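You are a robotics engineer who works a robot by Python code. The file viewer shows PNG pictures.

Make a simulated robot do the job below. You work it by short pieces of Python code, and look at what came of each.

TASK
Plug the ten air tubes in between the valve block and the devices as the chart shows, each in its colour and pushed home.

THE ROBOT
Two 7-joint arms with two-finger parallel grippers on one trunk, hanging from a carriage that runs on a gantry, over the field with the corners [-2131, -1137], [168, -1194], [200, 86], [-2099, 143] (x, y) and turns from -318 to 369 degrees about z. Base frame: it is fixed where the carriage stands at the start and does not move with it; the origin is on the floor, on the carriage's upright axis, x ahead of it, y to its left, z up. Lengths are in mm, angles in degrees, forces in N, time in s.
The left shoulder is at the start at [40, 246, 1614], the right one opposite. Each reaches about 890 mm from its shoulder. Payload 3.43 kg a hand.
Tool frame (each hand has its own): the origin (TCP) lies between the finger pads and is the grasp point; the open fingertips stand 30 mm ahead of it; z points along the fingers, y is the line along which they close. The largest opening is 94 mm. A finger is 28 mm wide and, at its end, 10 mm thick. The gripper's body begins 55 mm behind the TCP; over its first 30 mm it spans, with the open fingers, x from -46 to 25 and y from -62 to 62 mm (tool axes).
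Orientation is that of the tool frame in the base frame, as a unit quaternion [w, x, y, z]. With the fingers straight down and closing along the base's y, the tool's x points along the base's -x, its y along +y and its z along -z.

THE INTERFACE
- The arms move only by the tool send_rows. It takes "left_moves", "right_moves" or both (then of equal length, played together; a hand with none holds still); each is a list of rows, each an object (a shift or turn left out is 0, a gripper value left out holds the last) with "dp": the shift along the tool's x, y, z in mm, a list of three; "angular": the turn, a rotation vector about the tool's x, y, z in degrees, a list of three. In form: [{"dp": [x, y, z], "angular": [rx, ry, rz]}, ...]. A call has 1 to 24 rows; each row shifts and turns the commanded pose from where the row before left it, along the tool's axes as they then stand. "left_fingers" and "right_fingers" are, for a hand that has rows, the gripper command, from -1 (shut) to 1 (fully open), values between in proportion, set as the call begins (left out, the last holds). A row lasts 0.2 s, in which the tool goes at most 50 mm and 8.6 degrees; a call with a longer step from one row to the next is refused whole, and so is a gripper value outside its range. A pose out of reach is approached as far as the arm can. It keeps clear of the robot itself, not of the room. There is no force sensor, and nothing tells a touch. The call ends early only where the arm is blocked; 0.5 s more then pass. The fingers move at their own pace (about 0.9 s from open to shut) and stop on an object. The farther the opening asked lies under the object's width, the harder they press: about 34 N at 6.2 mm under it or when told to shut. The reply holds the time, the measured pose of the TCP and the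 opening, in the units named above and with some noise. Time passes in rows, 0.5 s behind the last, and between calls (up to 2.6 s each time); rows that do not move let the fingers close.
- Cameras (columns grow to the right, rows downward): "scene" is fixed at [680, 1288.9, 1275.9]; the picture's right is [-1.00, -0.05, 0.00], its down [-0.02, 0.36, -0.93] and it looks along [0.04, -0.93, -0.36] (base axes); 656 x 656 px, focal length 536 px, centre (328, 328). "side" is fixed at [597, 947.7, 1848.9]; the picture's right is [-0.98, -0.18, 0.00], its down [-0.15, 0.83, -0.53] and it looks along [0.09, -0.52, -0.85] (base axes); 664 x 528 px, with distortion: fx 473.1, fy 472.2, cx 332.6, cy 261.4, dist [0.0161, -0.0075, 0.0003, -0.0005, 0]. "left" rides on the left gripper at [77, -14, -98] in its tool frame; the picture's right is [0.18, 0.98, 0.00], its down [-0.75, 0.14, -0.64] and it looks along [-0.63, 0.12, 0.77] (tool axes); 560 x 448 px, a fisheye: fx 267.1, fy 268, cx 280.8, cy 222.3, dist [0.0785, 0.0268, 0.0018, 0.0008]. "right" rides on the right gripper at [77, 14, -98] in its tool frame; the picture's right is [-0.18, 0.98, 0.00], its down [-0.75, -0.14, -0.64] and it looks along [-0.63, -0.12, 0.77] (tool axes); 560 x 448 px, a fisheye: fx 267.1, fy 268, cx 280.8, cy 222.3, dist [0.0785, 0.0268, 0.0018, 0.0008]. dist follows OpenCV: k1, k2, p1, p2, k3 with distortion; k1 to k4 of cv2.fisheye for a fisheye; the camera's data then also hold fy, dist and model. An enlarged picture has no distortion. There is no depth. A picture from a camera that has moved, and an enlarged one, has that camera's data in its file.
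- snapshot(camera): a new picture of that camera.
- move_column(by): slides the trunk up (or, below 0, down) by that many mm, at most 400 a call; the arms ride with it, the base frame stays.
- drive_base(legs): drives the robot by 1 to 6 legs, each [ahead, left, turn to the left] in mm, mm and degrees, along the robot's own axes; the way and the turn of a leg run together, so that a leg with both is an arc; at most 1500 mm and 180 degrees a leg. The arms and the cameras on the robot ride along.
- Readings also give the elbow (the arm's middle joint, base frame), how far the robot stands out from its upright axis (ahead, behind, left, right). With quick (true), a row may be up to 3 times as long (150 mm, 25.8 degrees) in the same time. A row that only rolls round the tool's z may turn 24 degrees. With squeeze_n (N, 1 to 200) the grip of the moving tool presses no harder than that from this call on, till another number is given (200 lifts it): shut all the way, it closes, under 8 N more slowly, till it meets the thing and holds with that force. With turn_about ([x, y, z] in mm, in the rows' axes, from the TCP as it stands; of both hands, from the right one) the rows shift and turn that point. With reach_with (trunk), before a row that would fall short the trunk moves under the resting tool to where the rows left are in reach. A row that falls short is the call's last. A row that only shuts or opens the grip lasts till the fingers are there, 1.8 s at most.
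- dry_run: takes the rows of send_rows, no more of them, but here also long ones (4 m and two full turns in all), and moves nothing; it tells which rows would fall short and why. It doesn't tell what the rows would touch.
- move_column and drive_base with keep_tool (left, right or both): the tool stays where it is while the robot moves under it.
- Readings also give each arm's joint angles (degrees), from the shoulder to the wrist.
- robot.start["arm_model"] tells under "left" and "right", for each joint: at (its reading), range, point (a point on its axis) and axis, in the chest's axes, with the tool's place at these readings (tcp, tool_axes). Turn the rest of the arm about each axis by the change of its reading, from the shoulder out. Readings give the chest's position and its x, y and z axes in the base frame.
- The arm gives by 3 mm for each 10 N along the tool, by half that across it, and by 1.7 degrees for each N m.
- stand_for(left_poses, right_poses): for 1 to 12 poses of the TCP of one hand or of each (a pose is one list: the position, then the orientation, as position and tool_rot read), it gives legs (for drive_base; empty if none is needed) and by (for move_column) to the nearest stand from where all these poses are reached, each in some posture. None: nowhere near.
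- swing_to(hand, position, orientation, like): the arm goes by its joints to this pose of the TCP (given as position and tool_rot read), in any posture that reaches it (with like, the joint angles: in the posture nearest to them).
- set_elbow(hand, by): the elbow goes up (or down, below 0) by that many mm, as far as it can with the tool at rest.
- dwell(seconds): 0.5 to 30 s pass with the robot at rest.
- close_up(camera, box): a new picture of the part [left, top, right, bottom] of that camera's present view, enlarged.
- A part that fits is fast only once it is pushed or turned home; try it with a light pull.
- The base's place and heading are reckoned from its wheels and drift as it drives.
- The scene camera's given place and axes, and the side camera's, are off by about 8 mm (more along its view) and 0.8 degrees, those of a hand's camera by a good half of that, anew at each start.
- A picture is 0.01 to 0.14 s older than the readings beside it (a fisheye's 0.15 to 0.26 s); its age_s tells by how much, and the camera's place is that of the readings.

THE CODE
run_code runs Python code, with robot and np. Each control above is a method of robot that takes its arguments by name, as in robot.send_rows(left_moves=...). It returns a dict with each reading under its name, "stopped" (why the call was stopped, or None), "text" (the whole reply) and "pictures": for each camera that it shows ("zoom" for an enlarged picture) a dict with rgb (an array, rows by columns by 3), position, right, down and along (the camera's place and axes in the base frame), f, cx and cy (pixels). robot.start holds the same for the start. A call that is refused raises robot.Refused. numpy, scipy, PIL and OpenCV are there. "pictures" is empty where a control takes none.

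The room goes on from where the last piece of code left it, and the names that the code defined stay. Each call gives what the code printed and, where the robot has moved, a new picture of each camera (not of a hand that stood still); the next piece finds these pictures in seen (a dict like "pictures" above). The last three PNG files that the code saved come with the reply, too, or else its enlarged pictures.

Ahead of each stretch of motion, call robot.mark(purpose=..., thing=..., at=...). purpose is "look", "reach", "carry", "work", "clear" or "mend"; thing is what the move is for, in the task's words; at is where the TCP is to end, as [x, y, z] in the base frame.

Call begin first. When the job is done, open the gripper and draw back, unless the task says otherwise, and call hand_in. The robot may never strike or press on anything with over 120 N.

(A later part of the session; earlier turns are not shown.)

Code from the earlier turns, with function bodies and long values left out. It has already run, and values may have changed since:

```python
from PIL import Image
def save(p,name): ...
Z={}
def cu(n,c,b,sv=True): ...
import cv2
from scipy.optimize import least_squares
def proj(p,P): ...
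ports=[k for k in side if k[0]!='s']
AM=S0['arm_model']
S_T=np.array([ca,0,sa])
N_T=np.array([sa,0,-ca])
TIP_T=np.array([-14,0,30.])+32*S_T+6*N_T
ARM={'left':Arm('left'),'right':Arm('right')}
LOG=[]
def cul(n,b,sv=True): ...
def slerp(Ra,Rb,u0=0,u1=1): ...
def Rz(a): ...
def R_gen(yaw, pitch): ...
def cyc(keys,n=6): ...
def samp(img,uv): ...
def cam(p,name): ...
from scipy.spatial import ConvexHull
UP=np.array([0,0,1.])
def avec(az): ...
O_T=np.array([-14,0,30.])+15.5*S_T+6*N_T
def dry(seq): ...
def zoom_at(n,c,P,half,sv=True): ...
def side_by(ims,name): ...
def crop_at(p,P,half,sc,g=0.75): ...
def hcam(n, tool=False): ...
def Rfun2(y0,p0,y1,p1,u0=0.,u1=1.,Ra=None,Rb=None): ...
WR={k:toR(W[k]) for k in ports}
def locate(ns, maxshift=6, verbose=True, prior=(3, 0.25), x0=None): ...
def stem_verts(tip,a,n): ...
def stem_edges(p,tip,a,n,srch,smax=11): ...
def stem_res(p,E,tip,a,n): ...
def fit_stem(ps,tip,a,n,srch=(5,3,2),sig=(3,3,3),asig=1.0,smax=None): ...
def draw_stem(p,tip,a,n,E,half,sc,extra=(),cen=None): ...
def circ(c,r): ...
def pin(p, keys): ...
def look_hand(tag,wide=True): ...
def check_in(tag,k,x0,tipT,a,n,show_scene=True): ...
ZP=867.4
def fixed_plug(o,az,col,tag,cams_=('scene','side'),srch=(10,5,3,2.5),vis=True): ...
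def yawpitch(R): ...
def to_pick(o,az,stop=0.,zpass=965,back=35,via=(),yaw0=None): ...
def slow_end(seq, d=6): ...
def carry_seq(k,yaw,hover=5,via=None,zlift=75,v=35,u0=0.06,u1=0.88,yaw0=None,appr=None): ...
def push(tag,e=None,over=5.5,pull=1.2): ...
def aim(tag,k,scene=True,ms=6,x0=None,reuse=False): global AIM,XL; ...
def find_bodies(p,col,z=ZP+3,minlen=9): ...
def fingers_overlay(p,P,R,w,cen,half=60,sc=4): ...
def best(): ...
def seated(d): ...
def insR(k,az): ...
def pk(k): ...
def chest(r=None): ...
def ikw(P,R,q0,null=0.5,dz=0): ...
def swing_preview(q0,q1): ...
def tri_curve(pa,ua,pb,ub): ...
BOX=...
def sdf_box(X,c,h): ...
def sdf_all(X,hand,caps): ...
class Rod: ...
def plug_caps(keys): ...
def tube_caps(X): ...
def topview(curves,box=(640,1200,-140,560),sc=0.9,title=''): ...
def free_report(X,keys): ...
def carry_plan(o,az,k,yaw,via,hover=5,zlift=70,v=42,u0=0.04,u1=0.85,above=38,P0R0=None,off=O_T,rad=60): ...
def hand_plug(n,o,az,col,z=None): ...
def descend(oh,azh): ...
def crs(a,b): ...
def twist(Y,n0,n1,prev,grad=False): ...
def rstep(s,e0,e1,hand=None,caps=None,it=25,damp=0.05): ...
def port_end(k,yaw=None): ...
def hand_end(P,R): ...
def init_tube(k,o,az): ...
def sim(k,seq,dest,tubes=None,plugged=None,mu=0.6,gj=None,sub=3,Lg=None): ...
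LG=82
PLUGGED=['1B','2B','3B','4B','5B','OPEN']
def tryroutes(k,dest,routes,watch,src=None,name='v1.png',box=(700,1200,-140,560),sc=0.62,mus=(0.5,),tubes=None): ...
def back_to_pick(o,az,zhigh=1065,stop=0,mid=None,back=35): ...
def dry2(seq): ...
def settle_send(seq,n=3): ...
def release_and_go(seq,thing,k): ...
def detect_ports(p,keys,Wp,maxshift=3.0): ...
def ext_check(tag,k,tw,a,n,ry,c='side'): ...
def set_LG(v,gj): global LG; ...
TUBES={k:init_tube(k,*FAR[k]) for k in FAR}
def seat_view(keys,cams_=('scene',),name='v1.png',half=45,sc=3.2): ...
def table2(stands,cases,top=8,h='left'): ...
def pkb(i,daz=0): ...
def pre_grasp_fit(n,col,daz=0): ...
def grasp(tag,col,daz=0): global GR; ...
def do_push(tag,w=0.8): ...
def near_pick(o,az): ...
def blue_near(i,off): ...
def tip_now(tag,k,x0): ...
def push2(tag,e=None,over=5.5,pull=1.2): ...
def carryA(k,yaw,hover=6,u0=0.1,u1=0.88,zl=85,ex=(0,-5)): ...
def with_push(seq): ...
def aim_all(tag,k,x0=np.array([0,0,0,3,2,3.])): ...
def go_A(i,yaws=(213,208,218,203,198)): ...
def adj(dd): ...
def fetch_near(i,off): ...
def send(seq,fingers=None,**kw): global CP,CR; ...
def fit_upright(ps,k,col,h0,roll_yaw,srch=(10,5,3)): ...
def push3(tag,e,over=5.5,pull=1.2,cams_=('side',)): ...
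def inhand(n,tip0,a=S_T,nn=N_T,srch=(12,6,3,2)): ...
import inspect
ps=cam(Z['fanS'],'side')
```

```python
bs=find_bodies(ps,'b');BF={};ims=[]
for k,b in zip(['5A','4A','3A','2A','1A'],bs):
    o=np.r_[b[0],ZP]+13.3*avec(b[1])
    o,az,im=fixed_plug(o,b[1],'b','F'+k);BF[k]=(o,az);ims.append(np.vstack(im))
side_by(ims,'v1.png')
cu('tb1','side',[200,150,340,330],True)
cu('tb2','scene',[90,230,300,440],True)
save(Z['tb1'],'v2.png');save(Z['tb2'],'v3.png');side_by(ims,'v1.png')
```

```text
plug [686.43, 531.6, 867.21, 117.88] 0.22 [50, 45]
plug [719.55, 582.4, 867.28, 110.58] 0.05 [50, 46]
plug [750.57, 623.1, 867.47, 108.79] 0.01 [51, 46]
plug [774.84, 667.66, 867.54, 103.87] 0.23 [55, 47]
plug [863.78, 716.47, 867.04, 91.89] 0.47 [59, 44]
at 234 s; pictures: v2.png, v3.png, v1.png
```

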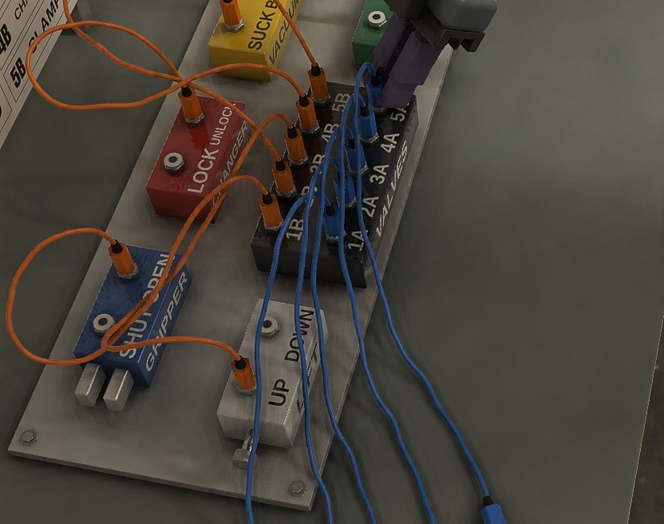

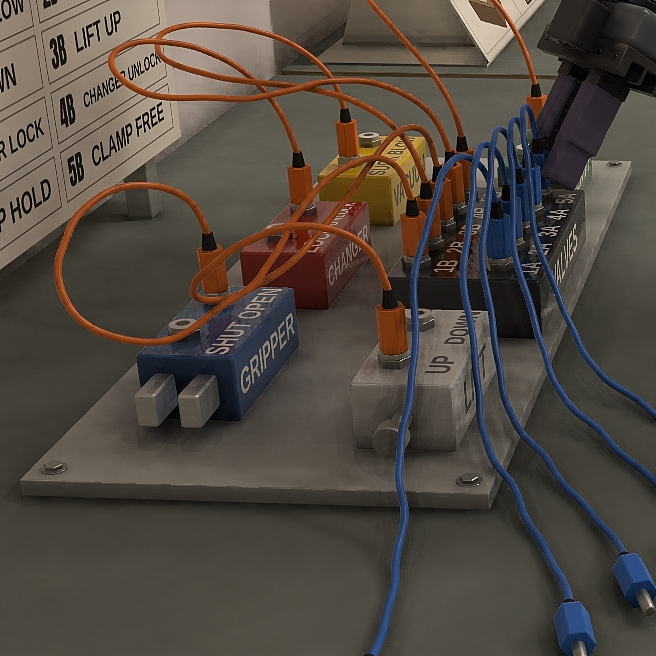

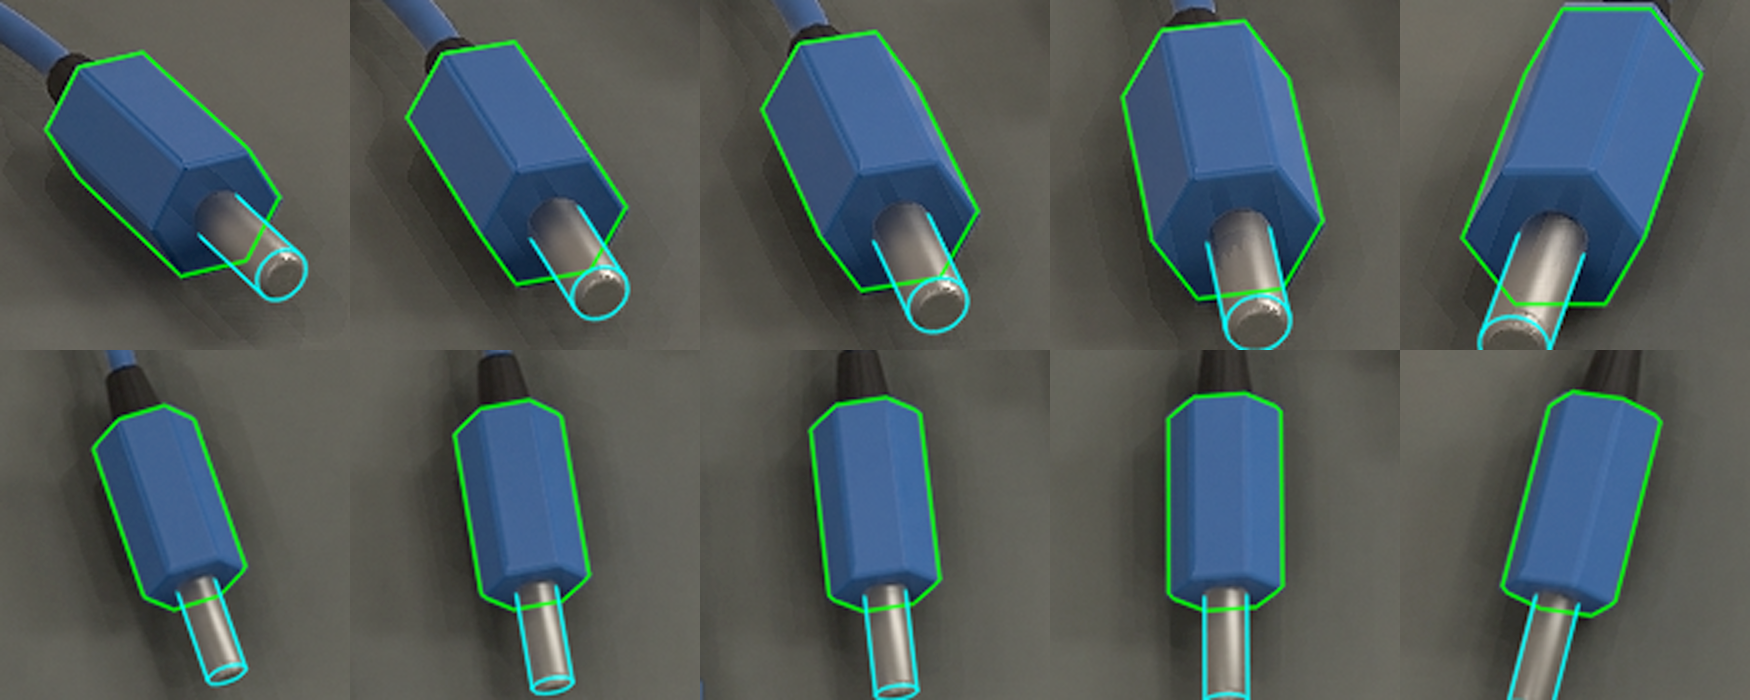

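```python
cu('tb3','side',[245,160,305,235],False)
cu('tb4','scene',[215,255,285,325],False)
def gam(a,g=0.7): return (255*(a/255.)**g).astype(np.uint8)
Image.fromarray(cv2.resize(gam(Z['tb3']['rgb']),None,fx=1.6,fy=1.6,interpolation=cv2.INTER_CUBIC)).save('v1.png')
Image.fromarray(cv2.resize(gam(Z['tb4']['rgb']),None,fx=1.5,fy=1.5,interpolation=cv2.INTER_CUBIC)).save('v2.png')
cul('tb5',[330,160,540,330],False)
Image.fromarray(cv2.resize(gam(Z['tb5']['rgb'][::-1,::-1]),None,fx=1.6,fy=1.6,interpolation=cv2.INTER_CUBIC)).save('v3.png')
print(AM['left']['range'])
```

```text
[[-66.0, 170.0], [-23.0, 147.0], [-147.0, 147.0], [2.0, 144.0], [-84.0, 84.0], [-115.0, 115.0], [-172.0, 172.0]]
at 234 s; pictures: v1.png, v2.png, v3.png
```

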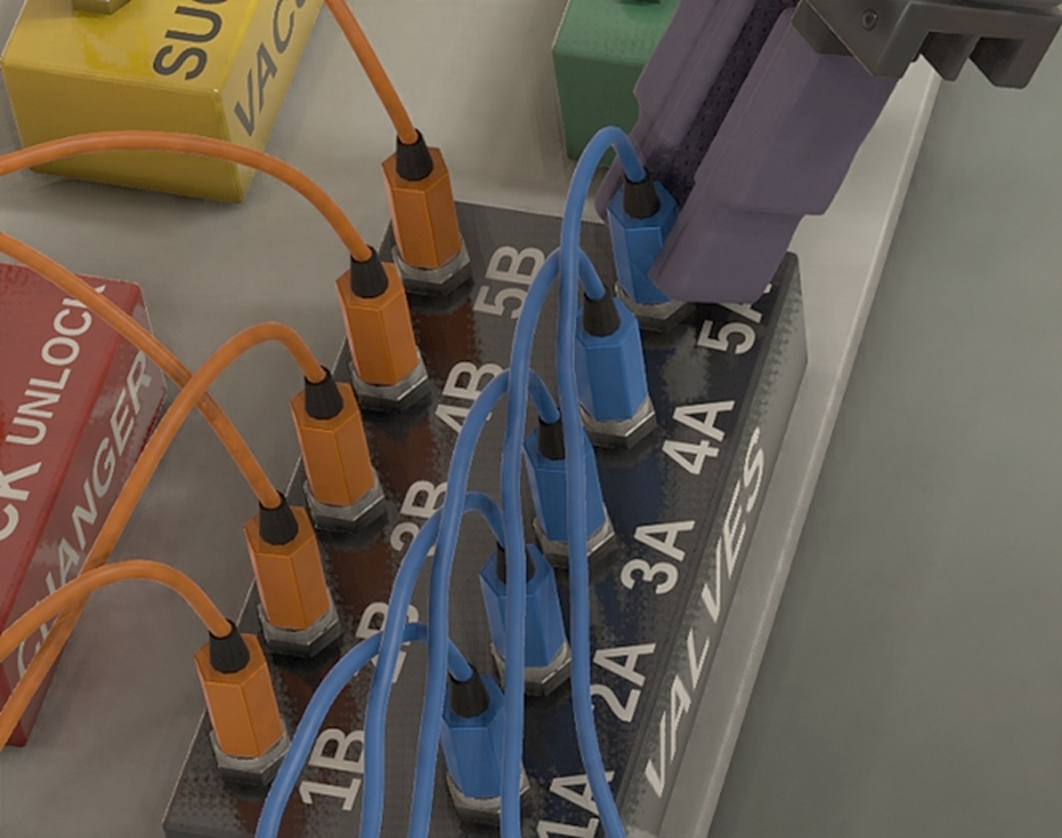

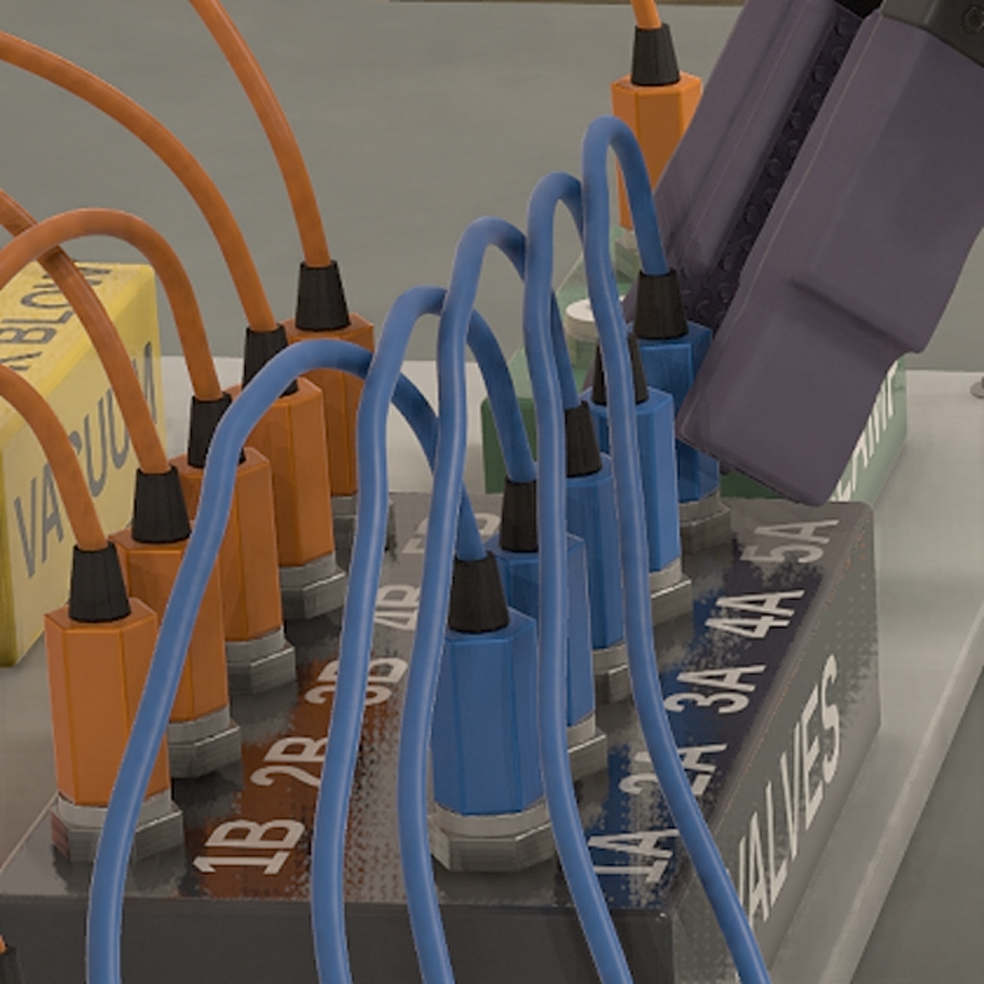

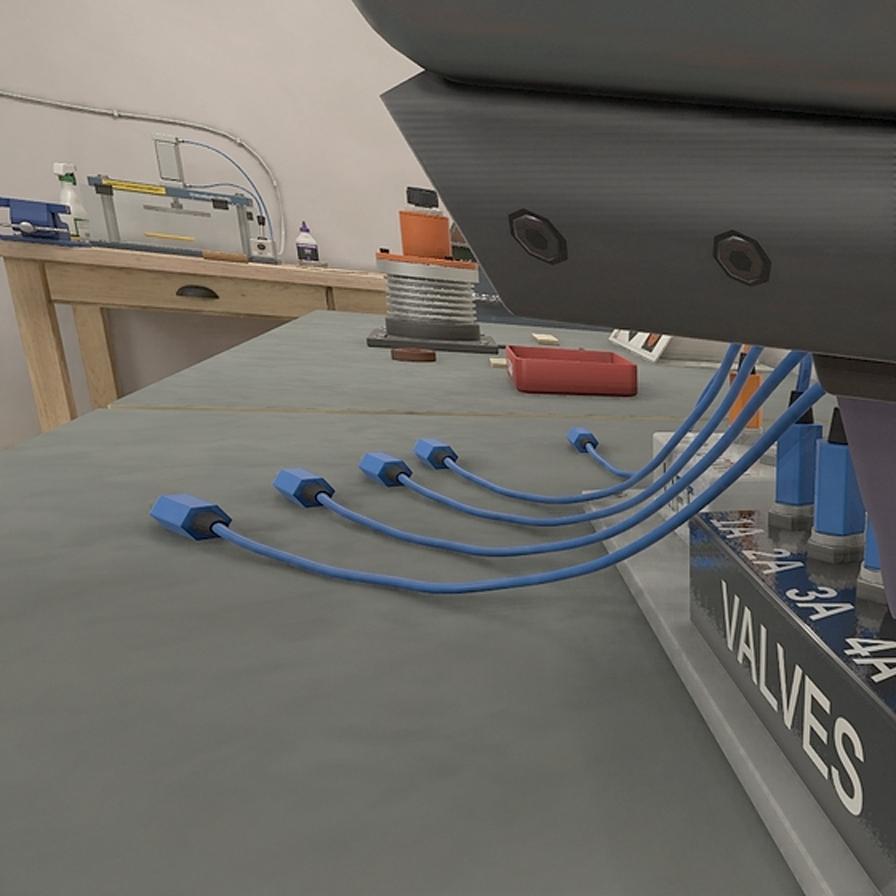

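```python
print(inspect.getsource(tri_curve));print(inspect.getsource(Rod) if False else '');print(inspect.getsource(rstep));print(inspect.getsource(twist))
cu('oS','side',[140,70,340,330],False);cu('oC','scene',[90,190,300,400],False)
pS,pC=cam(Z['oS'],'side'),cam(Z['oC'],'scene')
def overlay(p,curves):
    im=gam(p['rgb'],0.8).copy()
    for X in curves: cv2.polylines(im,[np.round(proj(p,X)).astype(np.int32)],False,(0,255,0),1,cv2.LINE_AA)
    return im
side_by([overlay(p,[t.X for t in TUBES.values()]) for p in(pS,pC)],'v1.png')
print(LG,[ (k,t.gj,round(np.degrees(t.th))) for k,t in TUBES.items()])
```

```text
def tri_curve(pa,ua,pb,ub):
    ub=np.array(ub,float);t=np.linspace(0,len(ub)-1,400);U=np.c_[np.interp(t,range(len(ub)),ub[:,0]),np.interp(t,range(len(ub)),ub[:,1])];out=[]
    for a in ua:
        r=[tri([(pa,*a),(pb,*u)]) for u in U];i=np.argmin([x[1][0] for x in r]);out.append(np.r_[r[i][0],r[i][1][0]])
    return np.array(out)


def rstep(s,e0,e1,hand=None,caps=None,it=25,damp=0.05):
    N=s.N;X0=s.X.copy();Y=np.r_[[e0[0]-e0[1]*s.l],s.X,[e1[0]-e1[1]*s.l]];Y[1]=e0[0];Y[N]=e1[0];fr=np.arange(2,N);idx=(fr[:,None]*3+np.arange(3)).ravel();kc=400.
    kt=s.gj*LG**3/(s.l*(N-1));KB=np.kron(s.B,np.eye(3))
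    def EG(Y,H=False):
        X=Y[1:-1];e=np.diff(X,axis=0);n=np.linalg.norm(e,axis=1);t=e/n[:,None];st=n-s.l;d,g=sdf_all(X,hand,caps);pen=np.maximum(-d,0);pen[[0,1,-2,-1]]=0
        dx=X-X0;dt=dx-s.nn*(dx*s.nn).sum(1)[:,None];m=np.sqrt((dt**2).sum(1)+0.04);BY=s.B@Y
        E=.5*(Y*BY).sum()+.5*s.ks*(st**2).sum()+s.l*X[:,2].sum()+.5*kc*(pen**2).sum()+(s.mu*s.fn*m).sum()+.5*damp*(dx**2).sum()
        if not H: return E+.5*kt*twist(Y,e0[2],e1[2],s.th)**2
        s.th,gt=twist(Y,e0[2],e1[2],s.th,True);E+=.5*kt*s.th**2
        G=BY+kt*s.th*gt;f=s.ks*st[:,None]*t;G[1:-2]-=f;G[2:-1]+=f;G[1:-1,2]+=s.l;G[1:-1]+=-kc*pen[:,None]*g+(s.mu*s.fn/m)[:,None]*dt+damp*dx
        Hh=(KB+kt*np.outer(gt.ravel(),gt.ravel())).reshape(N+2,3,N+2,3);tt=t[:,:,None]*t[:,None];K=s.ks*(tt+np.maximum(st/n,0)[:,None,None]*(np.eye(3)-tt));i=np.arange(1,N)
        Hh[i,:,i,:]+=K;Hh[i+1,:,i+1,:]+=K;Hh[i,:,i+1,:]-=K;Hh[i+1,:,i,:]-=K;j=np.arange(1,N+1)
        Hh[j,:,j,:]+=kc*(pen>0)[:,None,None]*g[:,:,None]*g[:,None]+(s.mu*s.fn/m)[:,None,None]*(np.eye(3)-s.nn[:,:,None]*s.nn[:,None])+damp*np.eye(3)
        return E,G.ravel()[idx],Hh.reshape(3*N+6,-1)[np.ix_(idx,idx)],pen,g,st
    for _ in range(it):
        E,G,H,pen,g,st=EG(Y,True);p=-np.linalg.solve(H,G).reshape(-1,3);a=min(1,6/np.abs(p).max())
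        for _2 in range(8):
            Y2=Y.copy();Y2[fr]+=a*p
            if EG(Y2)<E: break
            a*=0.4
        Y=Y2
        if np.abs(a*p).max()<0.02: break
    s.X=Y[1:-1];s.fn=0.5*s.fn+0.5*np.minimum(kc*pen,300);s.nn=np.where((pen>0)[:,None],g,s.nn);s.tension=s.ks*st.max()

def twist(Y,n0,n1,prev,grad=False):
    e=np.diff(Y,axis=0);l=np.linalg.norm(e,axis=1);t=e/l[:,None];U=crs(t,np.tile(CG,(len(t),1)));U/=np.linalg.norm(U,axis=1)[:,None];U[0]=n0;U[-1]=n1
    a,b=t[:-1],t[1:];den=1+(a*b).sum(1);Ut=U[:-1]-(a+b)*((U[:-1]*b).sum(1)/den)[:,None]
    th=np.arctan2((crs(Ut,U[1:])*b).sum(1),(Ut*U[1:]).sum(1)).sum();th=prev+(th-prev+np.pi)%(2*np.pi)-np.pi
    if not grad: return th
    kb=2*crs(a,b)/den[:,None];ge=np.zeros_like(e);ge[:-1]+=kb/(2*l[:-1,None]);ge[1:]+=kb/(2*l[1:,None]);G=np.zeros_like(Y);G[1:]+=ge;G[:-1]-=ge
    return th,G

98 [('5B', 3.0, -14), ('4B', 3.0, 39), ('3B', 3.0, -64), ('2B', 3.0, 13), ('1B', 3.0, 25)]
at 234 s; pictures: v1.png
```

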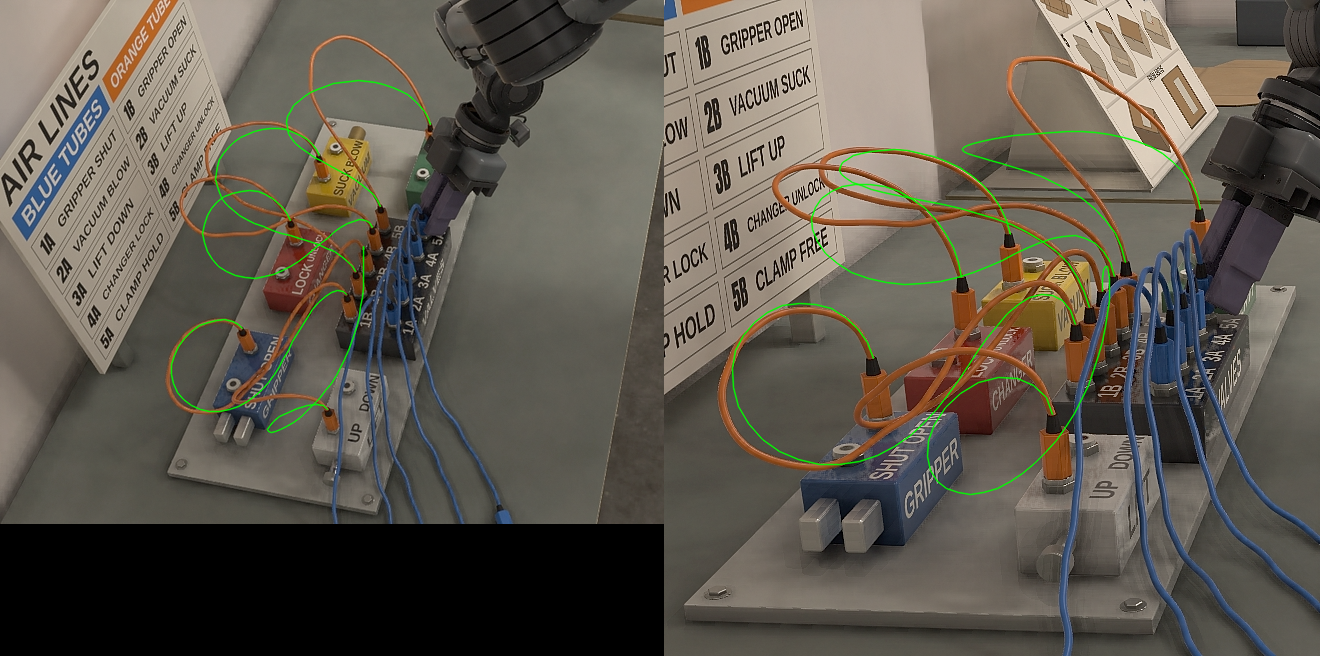

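```python
from scipy.interpolate import CubicSpline
from scipy import ndimage as ndi
TS={'5B':[(381,208),(360,165),(335,125),(314,90),(309,65),(320,45),(345,37),(375,50),(405,85),(428,125)],
'4B':[(375,228),(360,208),(335,205),(300,215),(260,232),(220,235),(192,220),(183,198),(195,180),(225,178),(260,195),(290,220)],
'2B':[(355,272),(335,248),(300,222),(255,205),(218,180),(205,155),(215,132),(245,123),(280,127),(305,142),(320,160)],
'3B':[(365,250),(358,240),(345,248),(320,285),(300,325),(275,365),(245,395),(235,400),(242,396),(270,397),(305,398),(328,410)],
'1B':[(347,297),(335,286),(315,293),(295,320),(280,355),(260,385),(230,408),(200,412),(175,395),(168,365),(183,333),(212,320),(243,332)]}
TC={'5B':[(1126,263),(1112,225),(1080,185),(1040,145),(1015,105),(1010,75),(1030,58),(1070,67),(1120,100),(1170,150),(1198,208)],
'4B':[(1115,277),(1100,240),(1070,217),(1020,206),(970,212),(920,222),(860,224),(800,212),(777,190),(795,168),(840,166),(900,195),(945,240),(960,278)],
'2B':[(1090,310),(1070,275),(1040,240),(1000,218),(940,205),(880,195),(835,178),(820,158),(850,148),(910,157),(965,187),(1000,220),(1008,235)],
'3B':[(1101,293),(1092,263),(1070,252),(1040,272),(1005,315),(965,365),(920,405),(880,424),(858,412),(870,385),(910,360),(955,348),(1005,358),(1040,385),(1053,415)],
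'1B':[(1076,325),(1065,297),(1043,288),(1010,300),(980,335),(945,380),(900,425),(850,455),(800,467),(750,450),(722,405),(730,350),(770,313),(815,310),(855,335),(871,358)]}
DEST={'1B':'OPEN','2B':'SUCK','3B':'UP','4B':'UNLOCK','5B':'FREE','1A':'SHUT','2A':'BLOW','3A':'DOWN','4A':'LOCK','5A':'HOLD'}
def dens(P,n):
    P=np.array(P,float);s=np.r_[0,np.cumsum(np.linalg.norm(np.diff(P,axis=0),axis=1))];C=CubicSpline(s,P)(np.linspace(0,s[-1],600));s=np.r_[0,np.cumsum(np.linalg.norm(np.diff(C,axis=0),axis=1))]
    return np.array([np.interp(np.linspace(0,s[-1],n),s,C[:,j]) for j in range(P.shape[1])]).T
def dtw(D):
    n,m=D.shape;A=np.full((n+1,m+1),1e18);A[0,0]=0
    for i in range(n):
        for j in range(m): A[i+1,j+1]=D[i,j]+min(A[i,j],A[i,j+1],A[i+1,j])
    i,j=n,m;pa=[]
    while i>0 and j>0:
        pa.append((i-1,j-1));k=np.argmin([A[i-1,j-1],A[i-1,j],A[i,j-1]]);i,j=(i-1,j-1) if k==0 else((i-1,j) if k==1 else(i,j-1))
    return np.array(pa[::-1])
def fit_curve(k,views,X0,L=435,N=30):
    X=dens(X0,N);A,B=WR[k]+[0,0,36],WR[DEST[k]]+[0,0,36];Us=[dens(u,90) for p,u in views];Ns=[np.gradient(U,axis=0)[:,::-1]*[1,-1] for U in Us];Ns=[n/np.linalg.norm(n,axis=1)[:,None] for n in Ns]
    for it,wt in enumerate([0.5,0.3,0.2,0.1,0.05,0.05,0.03]):
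        M=[]
        for (p,_),U in zip(views,Us):
            q=proj(p,X);pa=dtw(np.linalg.norm(q[:,None]-U[None],axis=2));M.append(np.array([int(np.median(pa[pa[:,0]==i,1])) for i in range(N)]))
        def f(x):
            Y=np.vstack([A,x.reshape(-1,3),B]);r=[]
            for (p,_),U,n,m in zip(views,Us,Ns,M):
                d=proj(p,Y)-U[m];r+=[(d*n[m]).sum(1)/1.5,(d*wt).ravel()]
            Ye=np.vstack([A-[0,0,L/(N-1)],Y,B-[0,0,L/(N-1)]]);l=np.linalg.norm(np.diff(Y,axis=0),axis=1)
            return np.concatenate(r+[(l-l.mean())*2,[(l.sum()-L)*0.1],np.diff(Ye,3,axis=0).ravel()*0.6])
        X=np.vstack([A,least_squares(f,X[1:-1].ravel(),max_nfev=12).x.reshape(-1,3),B])
    return X
OR={}
for k in TS:
    OR[k]=fit_curve(k,[(pS,TS[k]),(pC,np.array(TC[k])-[664,0])],TUBES[k].X)
    print(k,round(np.linalg.norm(np.diff(OR[k],axis=0),axis=1).sum()),np.round(OR[k][::2]).astype(int).tolist())
side_by([overlay(p,list(OR.values())) for p in(pS,pC)],'v1.png')
Image.fromarray(topview([(X,(255,120,0),2) for X in OR.values()],sc=1.1)).save('v2.png')
```

```text
5B 431 [[918, 157, 955], [928, 147, 980], [946, 129, 996], [965, 109, 1007], [985, 92, 1020], [1003, 76, 1038], [1017, 57, 1056], [1020, 31, 1069], [1010, 3, 1073], [992, -18, 1065], [969, -27, 1049], [945, -22, 1032], [923, -10, 1015], [905, 1, 995], [891, 4, 969]]
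4B 440 [[919, 193, 955], [928, 194, 983], [948, 205, 1002], [970, 224, 1011], [992, 245, 1014], [1015, 265, 1012], [1042, 280, 1013], [1071, 285, 1015], [1100, 277, 1021], [1118, 256, 1031], [1111, 229, 1038], [1086, 213, 1033], [1060, 209, 1018], [1038, 207, 996], [1026, 201, 969]]
2B 438 [[921, 265, 955], [935, 262, 981], [957, 255, 1000], [984, 247, 1011], [1013, 241, 1015], [1043, 235, 1017], [1071, 224, 1019], [1096, 208, 1024], [1115, 186, 1030], [1122, 157, 1032], [1112, 128, 1029], [1092, 107, 1021], [1069, 93, 1008], [1046, 87, 990], [1025, 84, 968]]
3B 432 [[920, 229, 955], [924, 242, 980], [931, 268, 992], [938, 297, 992], [945, 325, 985], [953, 352, 975], [962, 378, 963], [974, 402, 952], [988, 427, 942], [1001, 453, 946], [1000, 471, 968], [979, 475, 988], [950, 474, 997], [922, 468, 991], [904, 460, 969]]
1B 438 [[922, 301, 955], [932, 311, 980], [951, 334, 983], [963, 359, 971], [970, 386, 959], [979, 413, 949], [993, 438, 939], [1014, 458, 929], [1041, 470, 927], [1068, 469, 940], [1082, 455, 962], [1082, 434, 983], [1069, 409, 995], [1050, 387, 989], [1033, 373, 968]]
at 234 s; pictures: v1.png, v2.png
```

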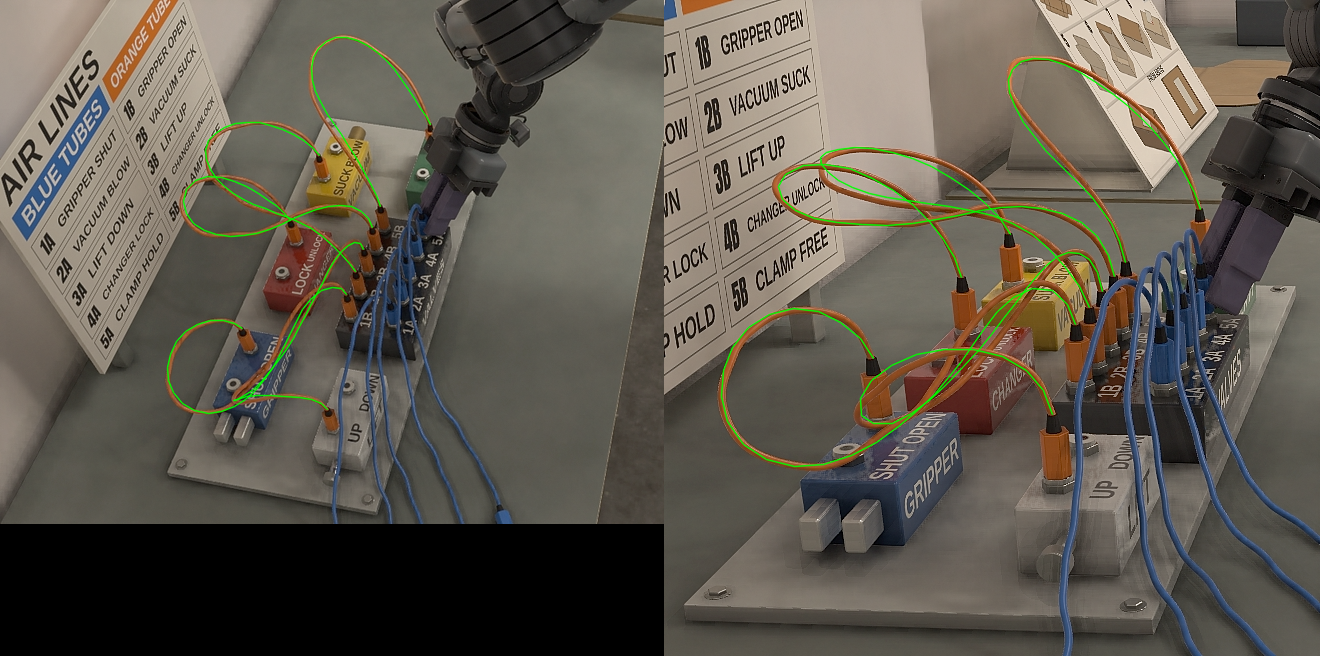

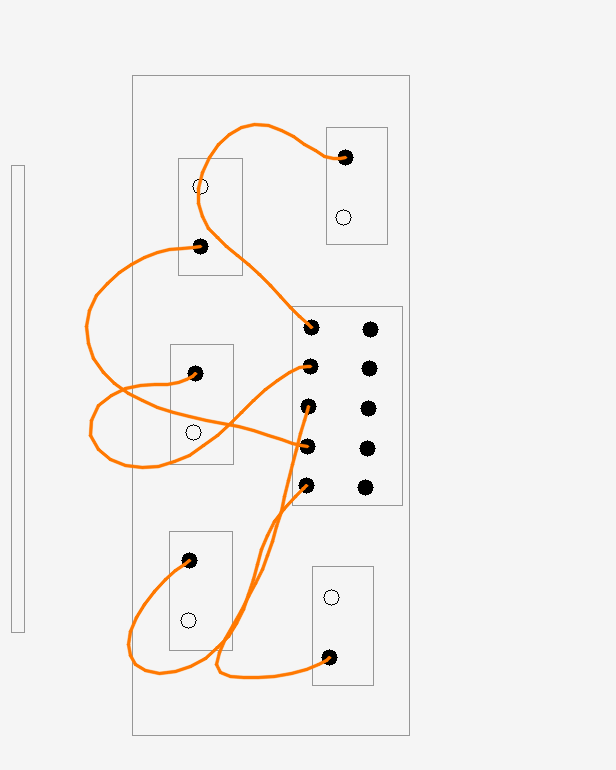

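```python
def pkf(k): o,az=BF[k];return [*(o+15.5*avec(az)),az,55]
def insY(k,yaw): return [*(WR[k]-[0,0,22]),yaw,-35]
def casef(k,yaw):
    a,b=pkf(k),insY(DEST[k],yaw);m=[(a[0]+b[0])/2,(a[1]+b[1])/2,1040,(a[3]+b[3])/2,10];return [a,m,b]
cases={'BLOW':casef('2A',165),'LOCK':casef('4A',145),'SHUT':casef('1A',175),'DOWN':casef('3A',170),'HOLD':casef('5A',165)}
import time;t0=time.time()
stands=[(x,y,hd,cz) for x,y in[(193,81)] for hd in range(-90,-19,10) for cz in(1320,1360,1400,1440,1480,1517)]
TB=table2(stands,cases,top=14);print(time.time()-t0)
```

```text
left ['BLOW', 'LOCK', 'SHUT', 'DOWN', 'HOLD']
   (193, 81, -60, 1360)   25( -80,  60)   21( -78,  74)   16( -82,  39)   14( 133, 147)   16( -78,  83)
   (193, 81, -60, 1320)   20( -81,  63)   19( 128, 141)   24( -72,  43)   17( 130, 140)   12( -70,  85)
   (193, 81, -60, 1400)   30( -80,  56)   23( -81,  72)    6(-132,  77)   10( 137, 153)   17( -84,  82)
   (193, 81, -70, 1320)   12( -93,  78)   18( 112,  86)  -11( -91,  67)    8( 137, 150)    4( 116,  94)
   (193, 81, -70, 1360)   16( -89,  75)   21( 113,  83)  -16(-122, -63)   10( 110,  76)    8( 117,  90)
   (193, 81, -70, 1400)   21( -85,  70)   20( 114,  78)  -21(  58, -75)   11( 121,  67)   12( 117,  86)
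   (193, 81, -50, 1440)  -19( -80,  35)    7( -83,  61)  -26(  16, -65)   13( -85,  50)    0( -71,  70)
   (193, 81, -50, 1320)  -11( -41,  48)    5( 122, 140)   10( 123, 134)   23( 123, 137)  -39( -71,  80)
   (193, 81, -60, 1440)   24( -87,  52)   23( -83,  69)  -41(  37, -67)   16( -64,  52)   18( -87,  79)
   (193, 81, -70, 1440)   22( -94,  69)   21( -77,  76)  -59(  52, -72)  -11( 147, 172)   16( -82,  86)
   (193, 81, -80, 1400)   20( -83,  79)    7( 104,  88)  -63(  71, -79)  -17( 100,  83)   14( 107,  94)
   (193, 81, -80, 1440)   -3(-121, 115)   16( -86,  88)  -71(  67, -75)    4(  95,  81)   17( -79,  93)
   (193, 81, -20, 1400)  -73( -19,-108)  -81( 126, 141)  -33( -41, -70)  -42( 125, 139)  -56(-120,  63)
   (193, 81, -60, 1480)    8(-139,  93)   23( -84,  64)  -85(  27, -66)   19(-110,  67)   19( -89,  75)
8.093348264694214
at 234 s; pictures: none, as the robot has not moved
```

```python
r=LOG[-1];print(r['text'][:1800])
order=[('2A',165),('4A',145),('1A',175),('3A',170),('5A',165)]
def runseq(stand,order,q0,null=0.25,n=8,verbose=False):
    A=ARM['left'];Rb=Rz(stand[2]);c=np.array([stand[0],stand[1],stand[3]]);keys=[]
    for k,y in order:
        cs=casef(k,y)
        if keys: a,b=keys[-1],cs[0];keys.append([(a[0]+b[0])/2,(a[1]+b[1])/2,1040,(a[3]+b[3])/2,10])
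        keys+=cs
    v=np.array(keys[0],float);R=R_gen(v[3],v[4]);seq=[(v[:3]-R@TIP_T,R)]+cyc(keys,n);q=np.array([q0],float);Q=[];M=[]
    for i,(P,R) in enumerate(seq):
        q,e,m=A.ik((Rb.T@(P-c))[None],(Rb.T@R)[None],q,it=45 if i==0 else 11,null=0.5 if i==0 else null);Q.append(q[0]);M.append(m[0] if e[0]<1 else -e[0])
    Q=np.array(Q);M=np.array(M)
    if verbose:
        for i in range(0,len(Q),2*n): print(np.round(Q[i]).astype(int).tolist(),round(M[max(0,i-2*n):i+1].min()),'elbow',np.round(c+Rb@A.fk(Q[i:i+1])[2][0,3]))
    return M,Q
q0=TB['BLOW'][1][stands.index((193,81,-60,1360))][0];print(q0)
for st in[(193,81,-60.5,1330),(193,81,-60.5,1360),(193,81,-60.5,1385)]:
    print(st);runseq(st,order,q0,verbose=True)
```

```text
t: 234.0
left_position: [845.0, 141.8, 947.0]
left_tool_rot: [0.28, -0.36, 0.883, 0.112]
left_width: 14.5
left_joint angles: [7.6, 63.3, -43.6, 81.4, -62.5, -55.4, -162.2]
left_elbow: [704.1, 274.4, 1348.0]
right_position: [436.8, -407.5, 1100.5]
right_tool_rot: [0.0, 0.502, 0.865, -0.001]
right_width: 93.9
right_joint angles: [28.2, -9.5, -26.7, 74.2, 19.5, -104.3, 8.9]
right_elbow: [148.8, -199.0, 1235.9]
left joints allow a turn about the tool's z of: [10.0, -360.0]
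trunk travel left (down, up): [-669.0, 112.0]
robot x, y, heading: [193.5, 81.0, -60.5]
stands out: [591.0, 94.0, 628.0, 312.0]
chest position: [192.3, 81.2, 1514.2]
chest axes: [[0.4955, -0.8686, -0.0001], [0.8686, 0.4955, -0.0001], [0.0002, 0.0, 1.0]]
[-10.4  82.8 -80.3  58.1 -50.8   1.3  60.3]
(193, 81, -60.5, 1330)
[-13, 88, -81, 65, -49, 2, 63] 35 elbow [ 719.  337. 1290.]
[31, 88, -59, 91, -36, -27, 130] 21 elbow [ 738.  304. 1304.]
[-16, 93, -69, 82, -59, -1, 77] 19 elbow [ 726.  328. 1316.]
[57, 109, -110, 83, -4, 9, 103] 17 elbow [ 678.  394. 1366.]
[-13, 80, -83, 42, -42, 5, 46] 26 elbow [ 705.  343. 1241.]
[92, 123, -124, 75, -24, 0, 102] 23 elbow [ 608.  455. 1307.]
[-10, 91, -78, 72, -56, 2, 69] 22 elbow [ 723.  333. 1302.]
[66, 132, -126, 103, -1, -6, 108] 6 elbow [ 564.  472. 1396.]
[-13, 93, -66, 88, -66, 2, 85] 5 elbow [ 728.  326. 1318.]
[45, 98, -83, 118, -32, -41, 142] 12 elbow [ 718.  343. 1345.]
(193, 81, -60.5, 1360)
[-12, 83, -80, 58, -50, 2, 61] 34 elbow [ 711.  340. 1287.]
[30, 85, -61, 88, -32, -27, 129] 25 elbow [ 739.  296. 1318.]
[-15, 87, -68, 76, -61, -3, 74] 23 elbow [ 720.  334. 1314.]
[50, 104, -112, 80, 4, 9, 108] 20 elbow [ 696.  374. 1384.]
[-11, 71, -80, 28, -44, 6, 39] 26 elbow [ 686.  338. 1221.]
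[97, 121, -131, 72, -21, 0, 102] 16 elbow [ 615.  448. 1320.]
[-8, 85, -79, 66, -57, 1, 67] 16 elbow [ 717.  334. 1300.]
[66, 126, -133, 99, 5, -7, 110] 10 elbow [ 589.  462. 1413.]
[-11, 88, -66, 82, -67, 0, 83] 8 elbow [ 722.  330. 1315.]
[42, 95, -85, 114, -26, -42, 139] 16 elbow [ 725.  332. 1361.]
(193, 81, -60.5, 1385)
[-11, 77, -79, 51, -51, 2, 58] 33 elbow [ 702.  339. 1282.]
[29, 82, -63, 85, -29, -27, 127] 28 elbow [ 740.  289. 1329.]
[-13, 83, -67, 70, -62, -4, 72] 22 elbow [ 713.  336. 1312.]
[43, 99, -111, 76, 10, 8, 112] 22 elbow [ 709.  357. 1396.]
[-4, 60, -108, 12, -36, 24, 54] 10 elbow [ 656.  326. 1189.]
[102, 120, -138, 68, -18, 1, 101] 9 elbow [ 622.  441. 1330.]
[-5, 80, -81, 60, -57, 1, 65] 9 elbow [ 711.  332. 1297.]
[67, 121, -138, 96, 11, -8, 113] 9 elbow [ 612.  450. 1425.]
[-10, 83, -67, 76, -68, -1, 81] 9 elbow [ 717.  331. 1313.]
[38, 92, -85, 111, -22, -42, 138] 16 elbow [ 729.  323. 1372.]
at 234 s; pictures: none, as the robot has not moved
```

```python
for k in OR: TUBES[k].X=dens(OR[k],TUBES[k].N)
for k in BF: TUBES[k]=init_tube(k,*BF[k])
HB=[((0,14,-12),(14,7,42)),((0,-14,-12),(14,7,42)),((0,0,-105),(25,47,50)),((-35,0,-75),(11,18,20)),((70,-10,-112),(30,25,25)),((0,0,-200),(40,40,50))]
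def hand_clear(seq,curves,sub=3):
    out={}
    for k,X in curves.items():
        X=dens(X,120);best=(1e9,)
        for i,((P0_,R0_),(P1_,R1_)) in enumerate(zip(seq[:-1],seq[1:])):
            for u in np.linspace(0,1,sub+1)[1:]:
                P,R=P0_+(P1_-P0_)*u,slerp(R0_,R1_)(u);Xt=(X-P)@R
                for j,(c,h) in enumerate(HB):
                    d=sdf_box(Xt,np.array(c,float),np.array(h,float))[0]-2
                    if d.min()<best[0]: best=(round(float(d.min())),i,['f+','f-','body','back','cam','wrist'][j],np.round(X[d.argmin()]).astype(int).tolist())
                A=P+R@(O_T+15.5*S_T);B=P+R@(O_T-36*S_T);t=np.clip((X-A)@(B-A)/((B-A)@(B-A)),0,1);d=np.linalg.norm(X-A-t[:,None]*(B-A),axis=1)-10
                if d.min()<best[0]: best=(round(float(d.min())),i,'plug',np.round(X[d.argmin()]).astype(int).tolist())
        if best[0]<25: out[k]=best
    return out
for k,dest in[('2A','BLOW'),('4A','LOCK'),('1A','SHUT')]:
    for yaw in range(120,221,10):
        R=R_gen(yaw,-35);sq=[(WR[dest]+[0,0,z]-R@O_T,R) for z in(45,22,0)];print(dest,yaw,hand_clear(sq,OR))
```

```text
BLOW 120 {'5B': (-26, 1, 'body', [985, 91, 1020]), '4B': (7, 1, 'cam', [939, 199, 996]), '2B': (5, 1, 'f+', [1018, 83, 955])}
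BLOW 130 {'5B': (-26, 1, 'body', [983, 93, 1019]), '4B': (24, 1, 'cam', [928, 194, 983]), '2B': (12, 1, 'f+', [1018, 83, 955])}
BLOW 140 {'5B': (-23, 1, 'body', [983, 93, 1019]), '2B': (19, 1, 'f+', [1018, 83, 955])}
BLOW 150 {'5B': (-13, 1, 'body', [992, 85, 1027]), '2B': (24, 0, 'f+', [1018, 83, 955])}
BLOW 160 {'5B': (-6, 1, 'body', [994, 83, 1029])}
BLOW 170 {'5B': (2, 1, 'body', [994, 83, 1029])}
BLOW 180 {'5B': (-8, 1, 'body', [927, -12, 1018])}
BLOW 190 {'5B': (-16, 1, 'body', [937, -18, 1026])}
BLOW 200 {'5B': (-23, 1, 'body', [948, -24, 1034])}
BLOW 210 {'5B': (-27, 1, 'body', [957, -26, 1040])}
BLOW 220 {'5B': (-27, 0, 'body', [972, -27, 1051])}
LOCK 120 {'4B': (3, 0, 'f+', [1028, 273, 1012]), '2B': (6, 1, 'body', [968, 251, 1006]), '3B': (2, 1, 'body', [939, 302, 991]), '1B': (10, 1, 'cam', [970, 384, 960])}
LOCK 130 {'4B': (4, 0, 'f-', [1009, 261, 1013]), '2B': (0, 1, 'body', [962, 253, 1003]), '3B': (-1, 1, 'body', [936, 288, 993]), '1B': (9, 1, 'cam', [948, 330, 984])}
LOCK 140 {'4B': (1, 0, 'f-', [995, 248, 1014]), '2B': (-6, 1, 'body', [955, 255, 1000]), '3B': (-2, 1, 'body', [932, 270, 993]), '1B': (9, 1, 'cam', [944, 324, 984])}
LOCK 150 {'4B': (-2, 0, 'f-', [995, 248, 1014]), '2B': (-9, 1, 'body', [953, 256, 998]), '3B': (3, 1, 'body', [928, 257, 989]), '1B': (10, 1, 'cam', [939, 318, 984])}
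LOCK 160 {'4B': (-6, 0, 'f-', [993, 246, 1014]), '2B': (-12, 1, 'body', [950, 257, 996]), '3B': (7, 1, 'body', [932, 270, 993]), '1B': (15, 1, 'cam', [930, 309, 977])}
LOCK 170 {'4B': (-11, 1, 'body', [971, 225, 1011]), '2B': (-14, 1, 'body', [953, 256, 998]), '3B': (7, 1, 'body', [936, 288, 993]), '1B': (13, 1, 'body', [941, 321, 984])}
LOCK 180 {'4B': (-16, 1, 'body', [966, 220, 1010]), '2B': (-14, 1, 'body', [955, 255, 1000]), '3B': (1, 1, 'body', [938, 298, 992]), '1B': (17, 1, 'body', [934, 313, 981])}
LOCK 190 {'4B': (-21, 1, 'body', [961, 215, 1008]), '2B': (-13, 1, 'body', [955, 255, 1000]), '3B': (-2, 1, 'body', [935, 284, 993]), '1B': (24, 1, 'body', [930, 309, 977])}
LOCK 200 {'5B': (23, 1, 'cam', [920, 155, 965]), '4B': (-22, 1, 'body', [963, 218, 1009]), '2B': (-11, 1, 'body', [959, 254, 1002]), '3B': (-1, 1, 'body', [931, 267, 992])}
LOCK 210 {'5B': (1, 1, 'cam', [924, 151, 974]), '4B': (-21, 1, 'body', [963, 218, 1009]), '2B': (-8, 1, 'body', [962, 253, 1003]), '3B': (3, 1, 'body', [927, 253, 988])}
LOCK 220 {'5B': (-11, 1, 'cam', [932, 144, 984]), '4B': (-22, 1, 'body', [963, 218, 1009]), '2B': (-8, 0, 'f+', [992, 245, 1013]), '3B': (10, 1, 'body', [924, 244, 982])}
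SHUT 120 {'3B': (-9, 1, 'body', [973, 475, 991]), '1B': (-1, 1, 'f-', [995, 440, 937])}
SHUT 130 {'3B': (-7, 1, 'body', [976, 475, 990]), '1B': (0, 1, 'f-', [991, 435, 940])}
SHUT 140 {'3B': (-7, 1, 'body', [976, 475, 990]), '1B': (1, 1, 'f-', [987, 429, 943])}
SHUT 150 {'3B': (-8, 1, 'body', [976, 475, 990]), '1B': (2, 1, 'f-', [983, 423, 945])}
SHUT 160 {'3B': (-9, 1, 'body', [969, 475, 993]), '1B': (2, 1, 'f+', [1010, 455, 931])}
SHUT 170 {'3B': (-9, 1, 'body', [962, 475, 995]), '1B': (0, 1, 'f+', [1004, 450, 933])}
SHUT 180 {'3B': (-2, 1, 'f+', [996, 441, 942]), '1B': (0, 1, 'f+', [999, 445, 935])}
SHUT 190 {'3B': (-2, 1, 'f+', [994, 438, 941]), '1B': (0, 1, 'f+', [995, 440, 937])}
SHUT 200 {'3B': (-2, 1, 'f+', [991, 432, 942]), '1B': (0, 1, 'f+', [989, 432, 941])}
SHUT 210 {'3B': (0, 1, 'f+', [987, 425, 943]), '1B': (2, 1, 'f+', [983, 423, 945])}
SHUT 220 {'3B': (-10, 1, 'cam', [943, 316, 988]), '1B': (-10, 1, 'cam', [932, 311, 980])}
at 234 s; pictures: none, as the robot has not moved
```

```python
routes=[(170,[(770,450,1040),(790,250,1090),(880,90,1060),(970,42,1005)]),
        (170,[(790,450,1060),(830,260,1130),(900,90,1080),(975,40,1005)]),
        (170,[(740,450,1010),(760,230,1040),(870,80,1030),(970,42,995)])]
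t0=time.time();out=tryroutes('2A','BLOW',routes,['LOCK','HOLD','DOWN','SHUT','5A','4A','3A'],src=BF['2A'],box=(650,1200,-140,740),sc=0.7);print(time.time()-t0)
for rd in out: print(np.round(rd.X[::3]).astype(int).tolist())
for yaw,via in routes:
    sq=carry_plan(*BF['2A'],'BLOW',yaw,via);print(len(sq),hand_clear(sq[2:],{k:t.X for k,t in TUBES.items() if k!='2A'}))
```

```text
0 170 [(770, 450, 1040), (790, 250, 1090), (880, 90, 1060), (970, 42, 1005)] rows 24 T 577 tw -132 {'3A': (26, 64)} held/dest (69, 62)
1 170 [(790, 450, 1060), (830, 260, 1130), (900, 90, 1080), (975, 40, 1005)] rows 24 T 292 tw -133 {'3A': (26, 64)} held/dest (69, 62)
2 170 [(740, 450, 1010), (760, 230, 1040), (870, 80, 1030), (970, 42, 995)] rows 24 T 698 tw 204 {'5A': (25, 18), '4A': (9, 16), '3A': (34, 54)} held/dest (66, 101)
6.044017314910889
[[867, 267, 955], [881, 253, 979], [900, 228, 984], [914, 200, 975], [924, 173, 959], [931, 146, 942], [934, 117, 927], [934, 86, 918], [934, 53, 918], [938, 23, 929], [948, 2, 950], [969, -4, 973], [997, 9, 982], [1016, 26, 965]]
[[867, 267, 955], [880, 253, 980], [900, 228, 984], [914, 200, 976], [925, 174, 960], [931, 146, 943], [934, 118, 928], [934, 87, 918], [934, 54, 918], [937, 24, 929], [948, 2, 950], [969, -4, 974], [997, 9, 983], [1016, 27, 965]]
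[[867, 267, 955], [848, 261, 979], [823, 243, 976], [819, 220, 955], [837, 200, 938], [866, 185, 935], [895, 174, 945], [919, 163, 964], [938, 147, 986], [953, 125, 1004], [969, 98, 1011], [988, 72, 1005], [1005, 49, 990], [1017, 32, 965]]
24 {'5B': (3, 20, 'body', [920, -7, 1012])}
24 {'5B': (3, 20, 'body', [920, -7, 1012])}
24 {'5B': (3, 20, 'body', [920, -7, 1012])}
at 234 s; pictures: v1.png
```

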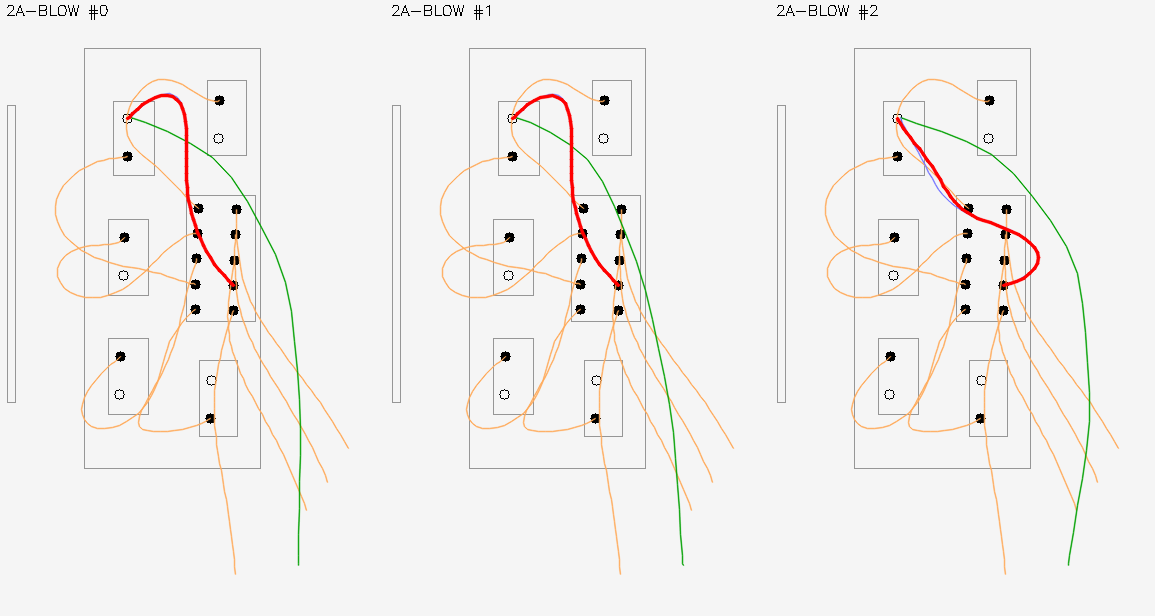

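```python
def hand_lines(P,R):
    L=[]
    for c,h in HB[:5]:
        V=np.array([[sx,sy,sz] for sx in(-1,1) for sy in(-1,1) for sz in(-1,1)])*h+np.array(c);V=P+V@R.T
        L+=[V[[0,1,3,2,0,4,5,7,6,4,5,1,3,7,6,2]]]
    return L+[np.array([P+R@(O_T+15.5*S_T),P+R@(O_T-36*S_T)])]
def view3(curves,az,el,cen=(930,230,1000),sc=0.8,size=(520,420),title=''):
    a=avec(az);d=-(np.cos(np.radians(el))*a+np.sin(np.radians(el))*UP);rt=np.cross(d,UP);rt/=np.linalg.norm(rt);dn=np.cross(d,rt)
    im=np.full((size[1],size[0],3),245,np.uint8);f=lambda P:np.round((np.atleast_2d(P)-cen)@np.c_[rt,dn]*sc+np.array(size)/2).astype(np.int32)
    for b in BOX[:7]: cv2.polylines(im,[f(np.array([[b[0],b[2],b[4]],[b[1],b[2],b[4]],[b[1],b[3],b[4]],[b[0],b[3],b[4]]]))],True,(160,160,160),1,cv2.LINE_AA)
    for k in ports:
        if k in PLUGGED: cv2.polylines(im,[f(np.array([WR[k],WR[k]+[0,0,30]]))],False,(90,90,90),int(12*sc))
        else: cv2.circle(im,tuple(f(WR[k])[0].tolist()),int(7*sc),(0,0,0),1)
    for X,c,w in curves: cv2.polylines(im,[f(X)],False,c,w,cv2.LINE_AA)
    cv2.putText(im,title,(5,15),0,0.5,(0,0,0));return im
def simview(k,sq,frames,name='v1.png',sub=8,mu=0.4,tubes=None,views=((180,20),(90,89)),cen=(930,230,1020),sc=0.55,size=(380,330),**kw):
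    tubes=TUBES if tubes is None else tubes
    rd,held,hist,tm=sim(k,sq,DEST[k],mu=mu,sub=sub,tubes=tubes,**kw);oth=[(t.X,(255,170,90) if j[1]=='B' else(150,190,255),1) for j,t in tubes.items() if j!=k];rows=[]
    for v in views:
        ims=[view3(oth+[(L,(0,130,0),1) for L in hand_lines(*sq[1:][i])]+[(hist[i],(0,0,255),2)],*v,cen=cen,sc=sc,size=size,title=str(i)) for i in frames]+[view3(oth+[(rd.X,(255,0,0),2)],*v,cen=cen,sc=sc,size=size,title='end')]
        rows.append(np.hstack(ims))
    Image.fromarray(np.vstack(rows)).save(name);print('T',round(tm),'tw',round(np.degrees(rd.th)),len(sq),np.round(rd.X[::3]).astype(int).tolist());return rd
sqA=carry_plan(*BF['2A'],'BLOW',170,[(785,470,1090),(820,290,1200),(890,130,1140),(965,45,1015)],rad=90)
rdA=simview('2A',sqA,[11,15,18,len(sqA)-2],'v1.png')
sqB=carry_plan(*BF['2A'],'BLOW',170,[(740,470,1070),(730,270,1150),(830,90,1110),(965,42,1010)],rad=90)
rdB=simview('2A',sqB,[11,15,18,len(sqB)-2],'v2.png')
```

```text
T 256 tw -132 26 [[867, 267, 955], [881, 253, 979], [900, 228, 983], [914, 200, 974], [924, 173, 959], [931, 146, 942], [934, 117, 927], [934, 86, 917], [934, 53, 917], [938, 23, 928], [948, 1, 950], [969, -4, 973], [997, 9, 982], [1016, 26, 965]]
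T 426 tw 116 26 [[867, 267, 955], [862, 248, 980], [864, 217, 985], [875, 188, 976], [893, 165, 961], [913, 144, 946], [936, 125, 932], [961, 108, 921], [988, 91, 913], [1018, 77, 912], [1046, 64, 923], [1062, 51, 947], [1050, 38, 972], [1022, 30, 965]]
at 234 s; pictures: v1.png, v2.png
```

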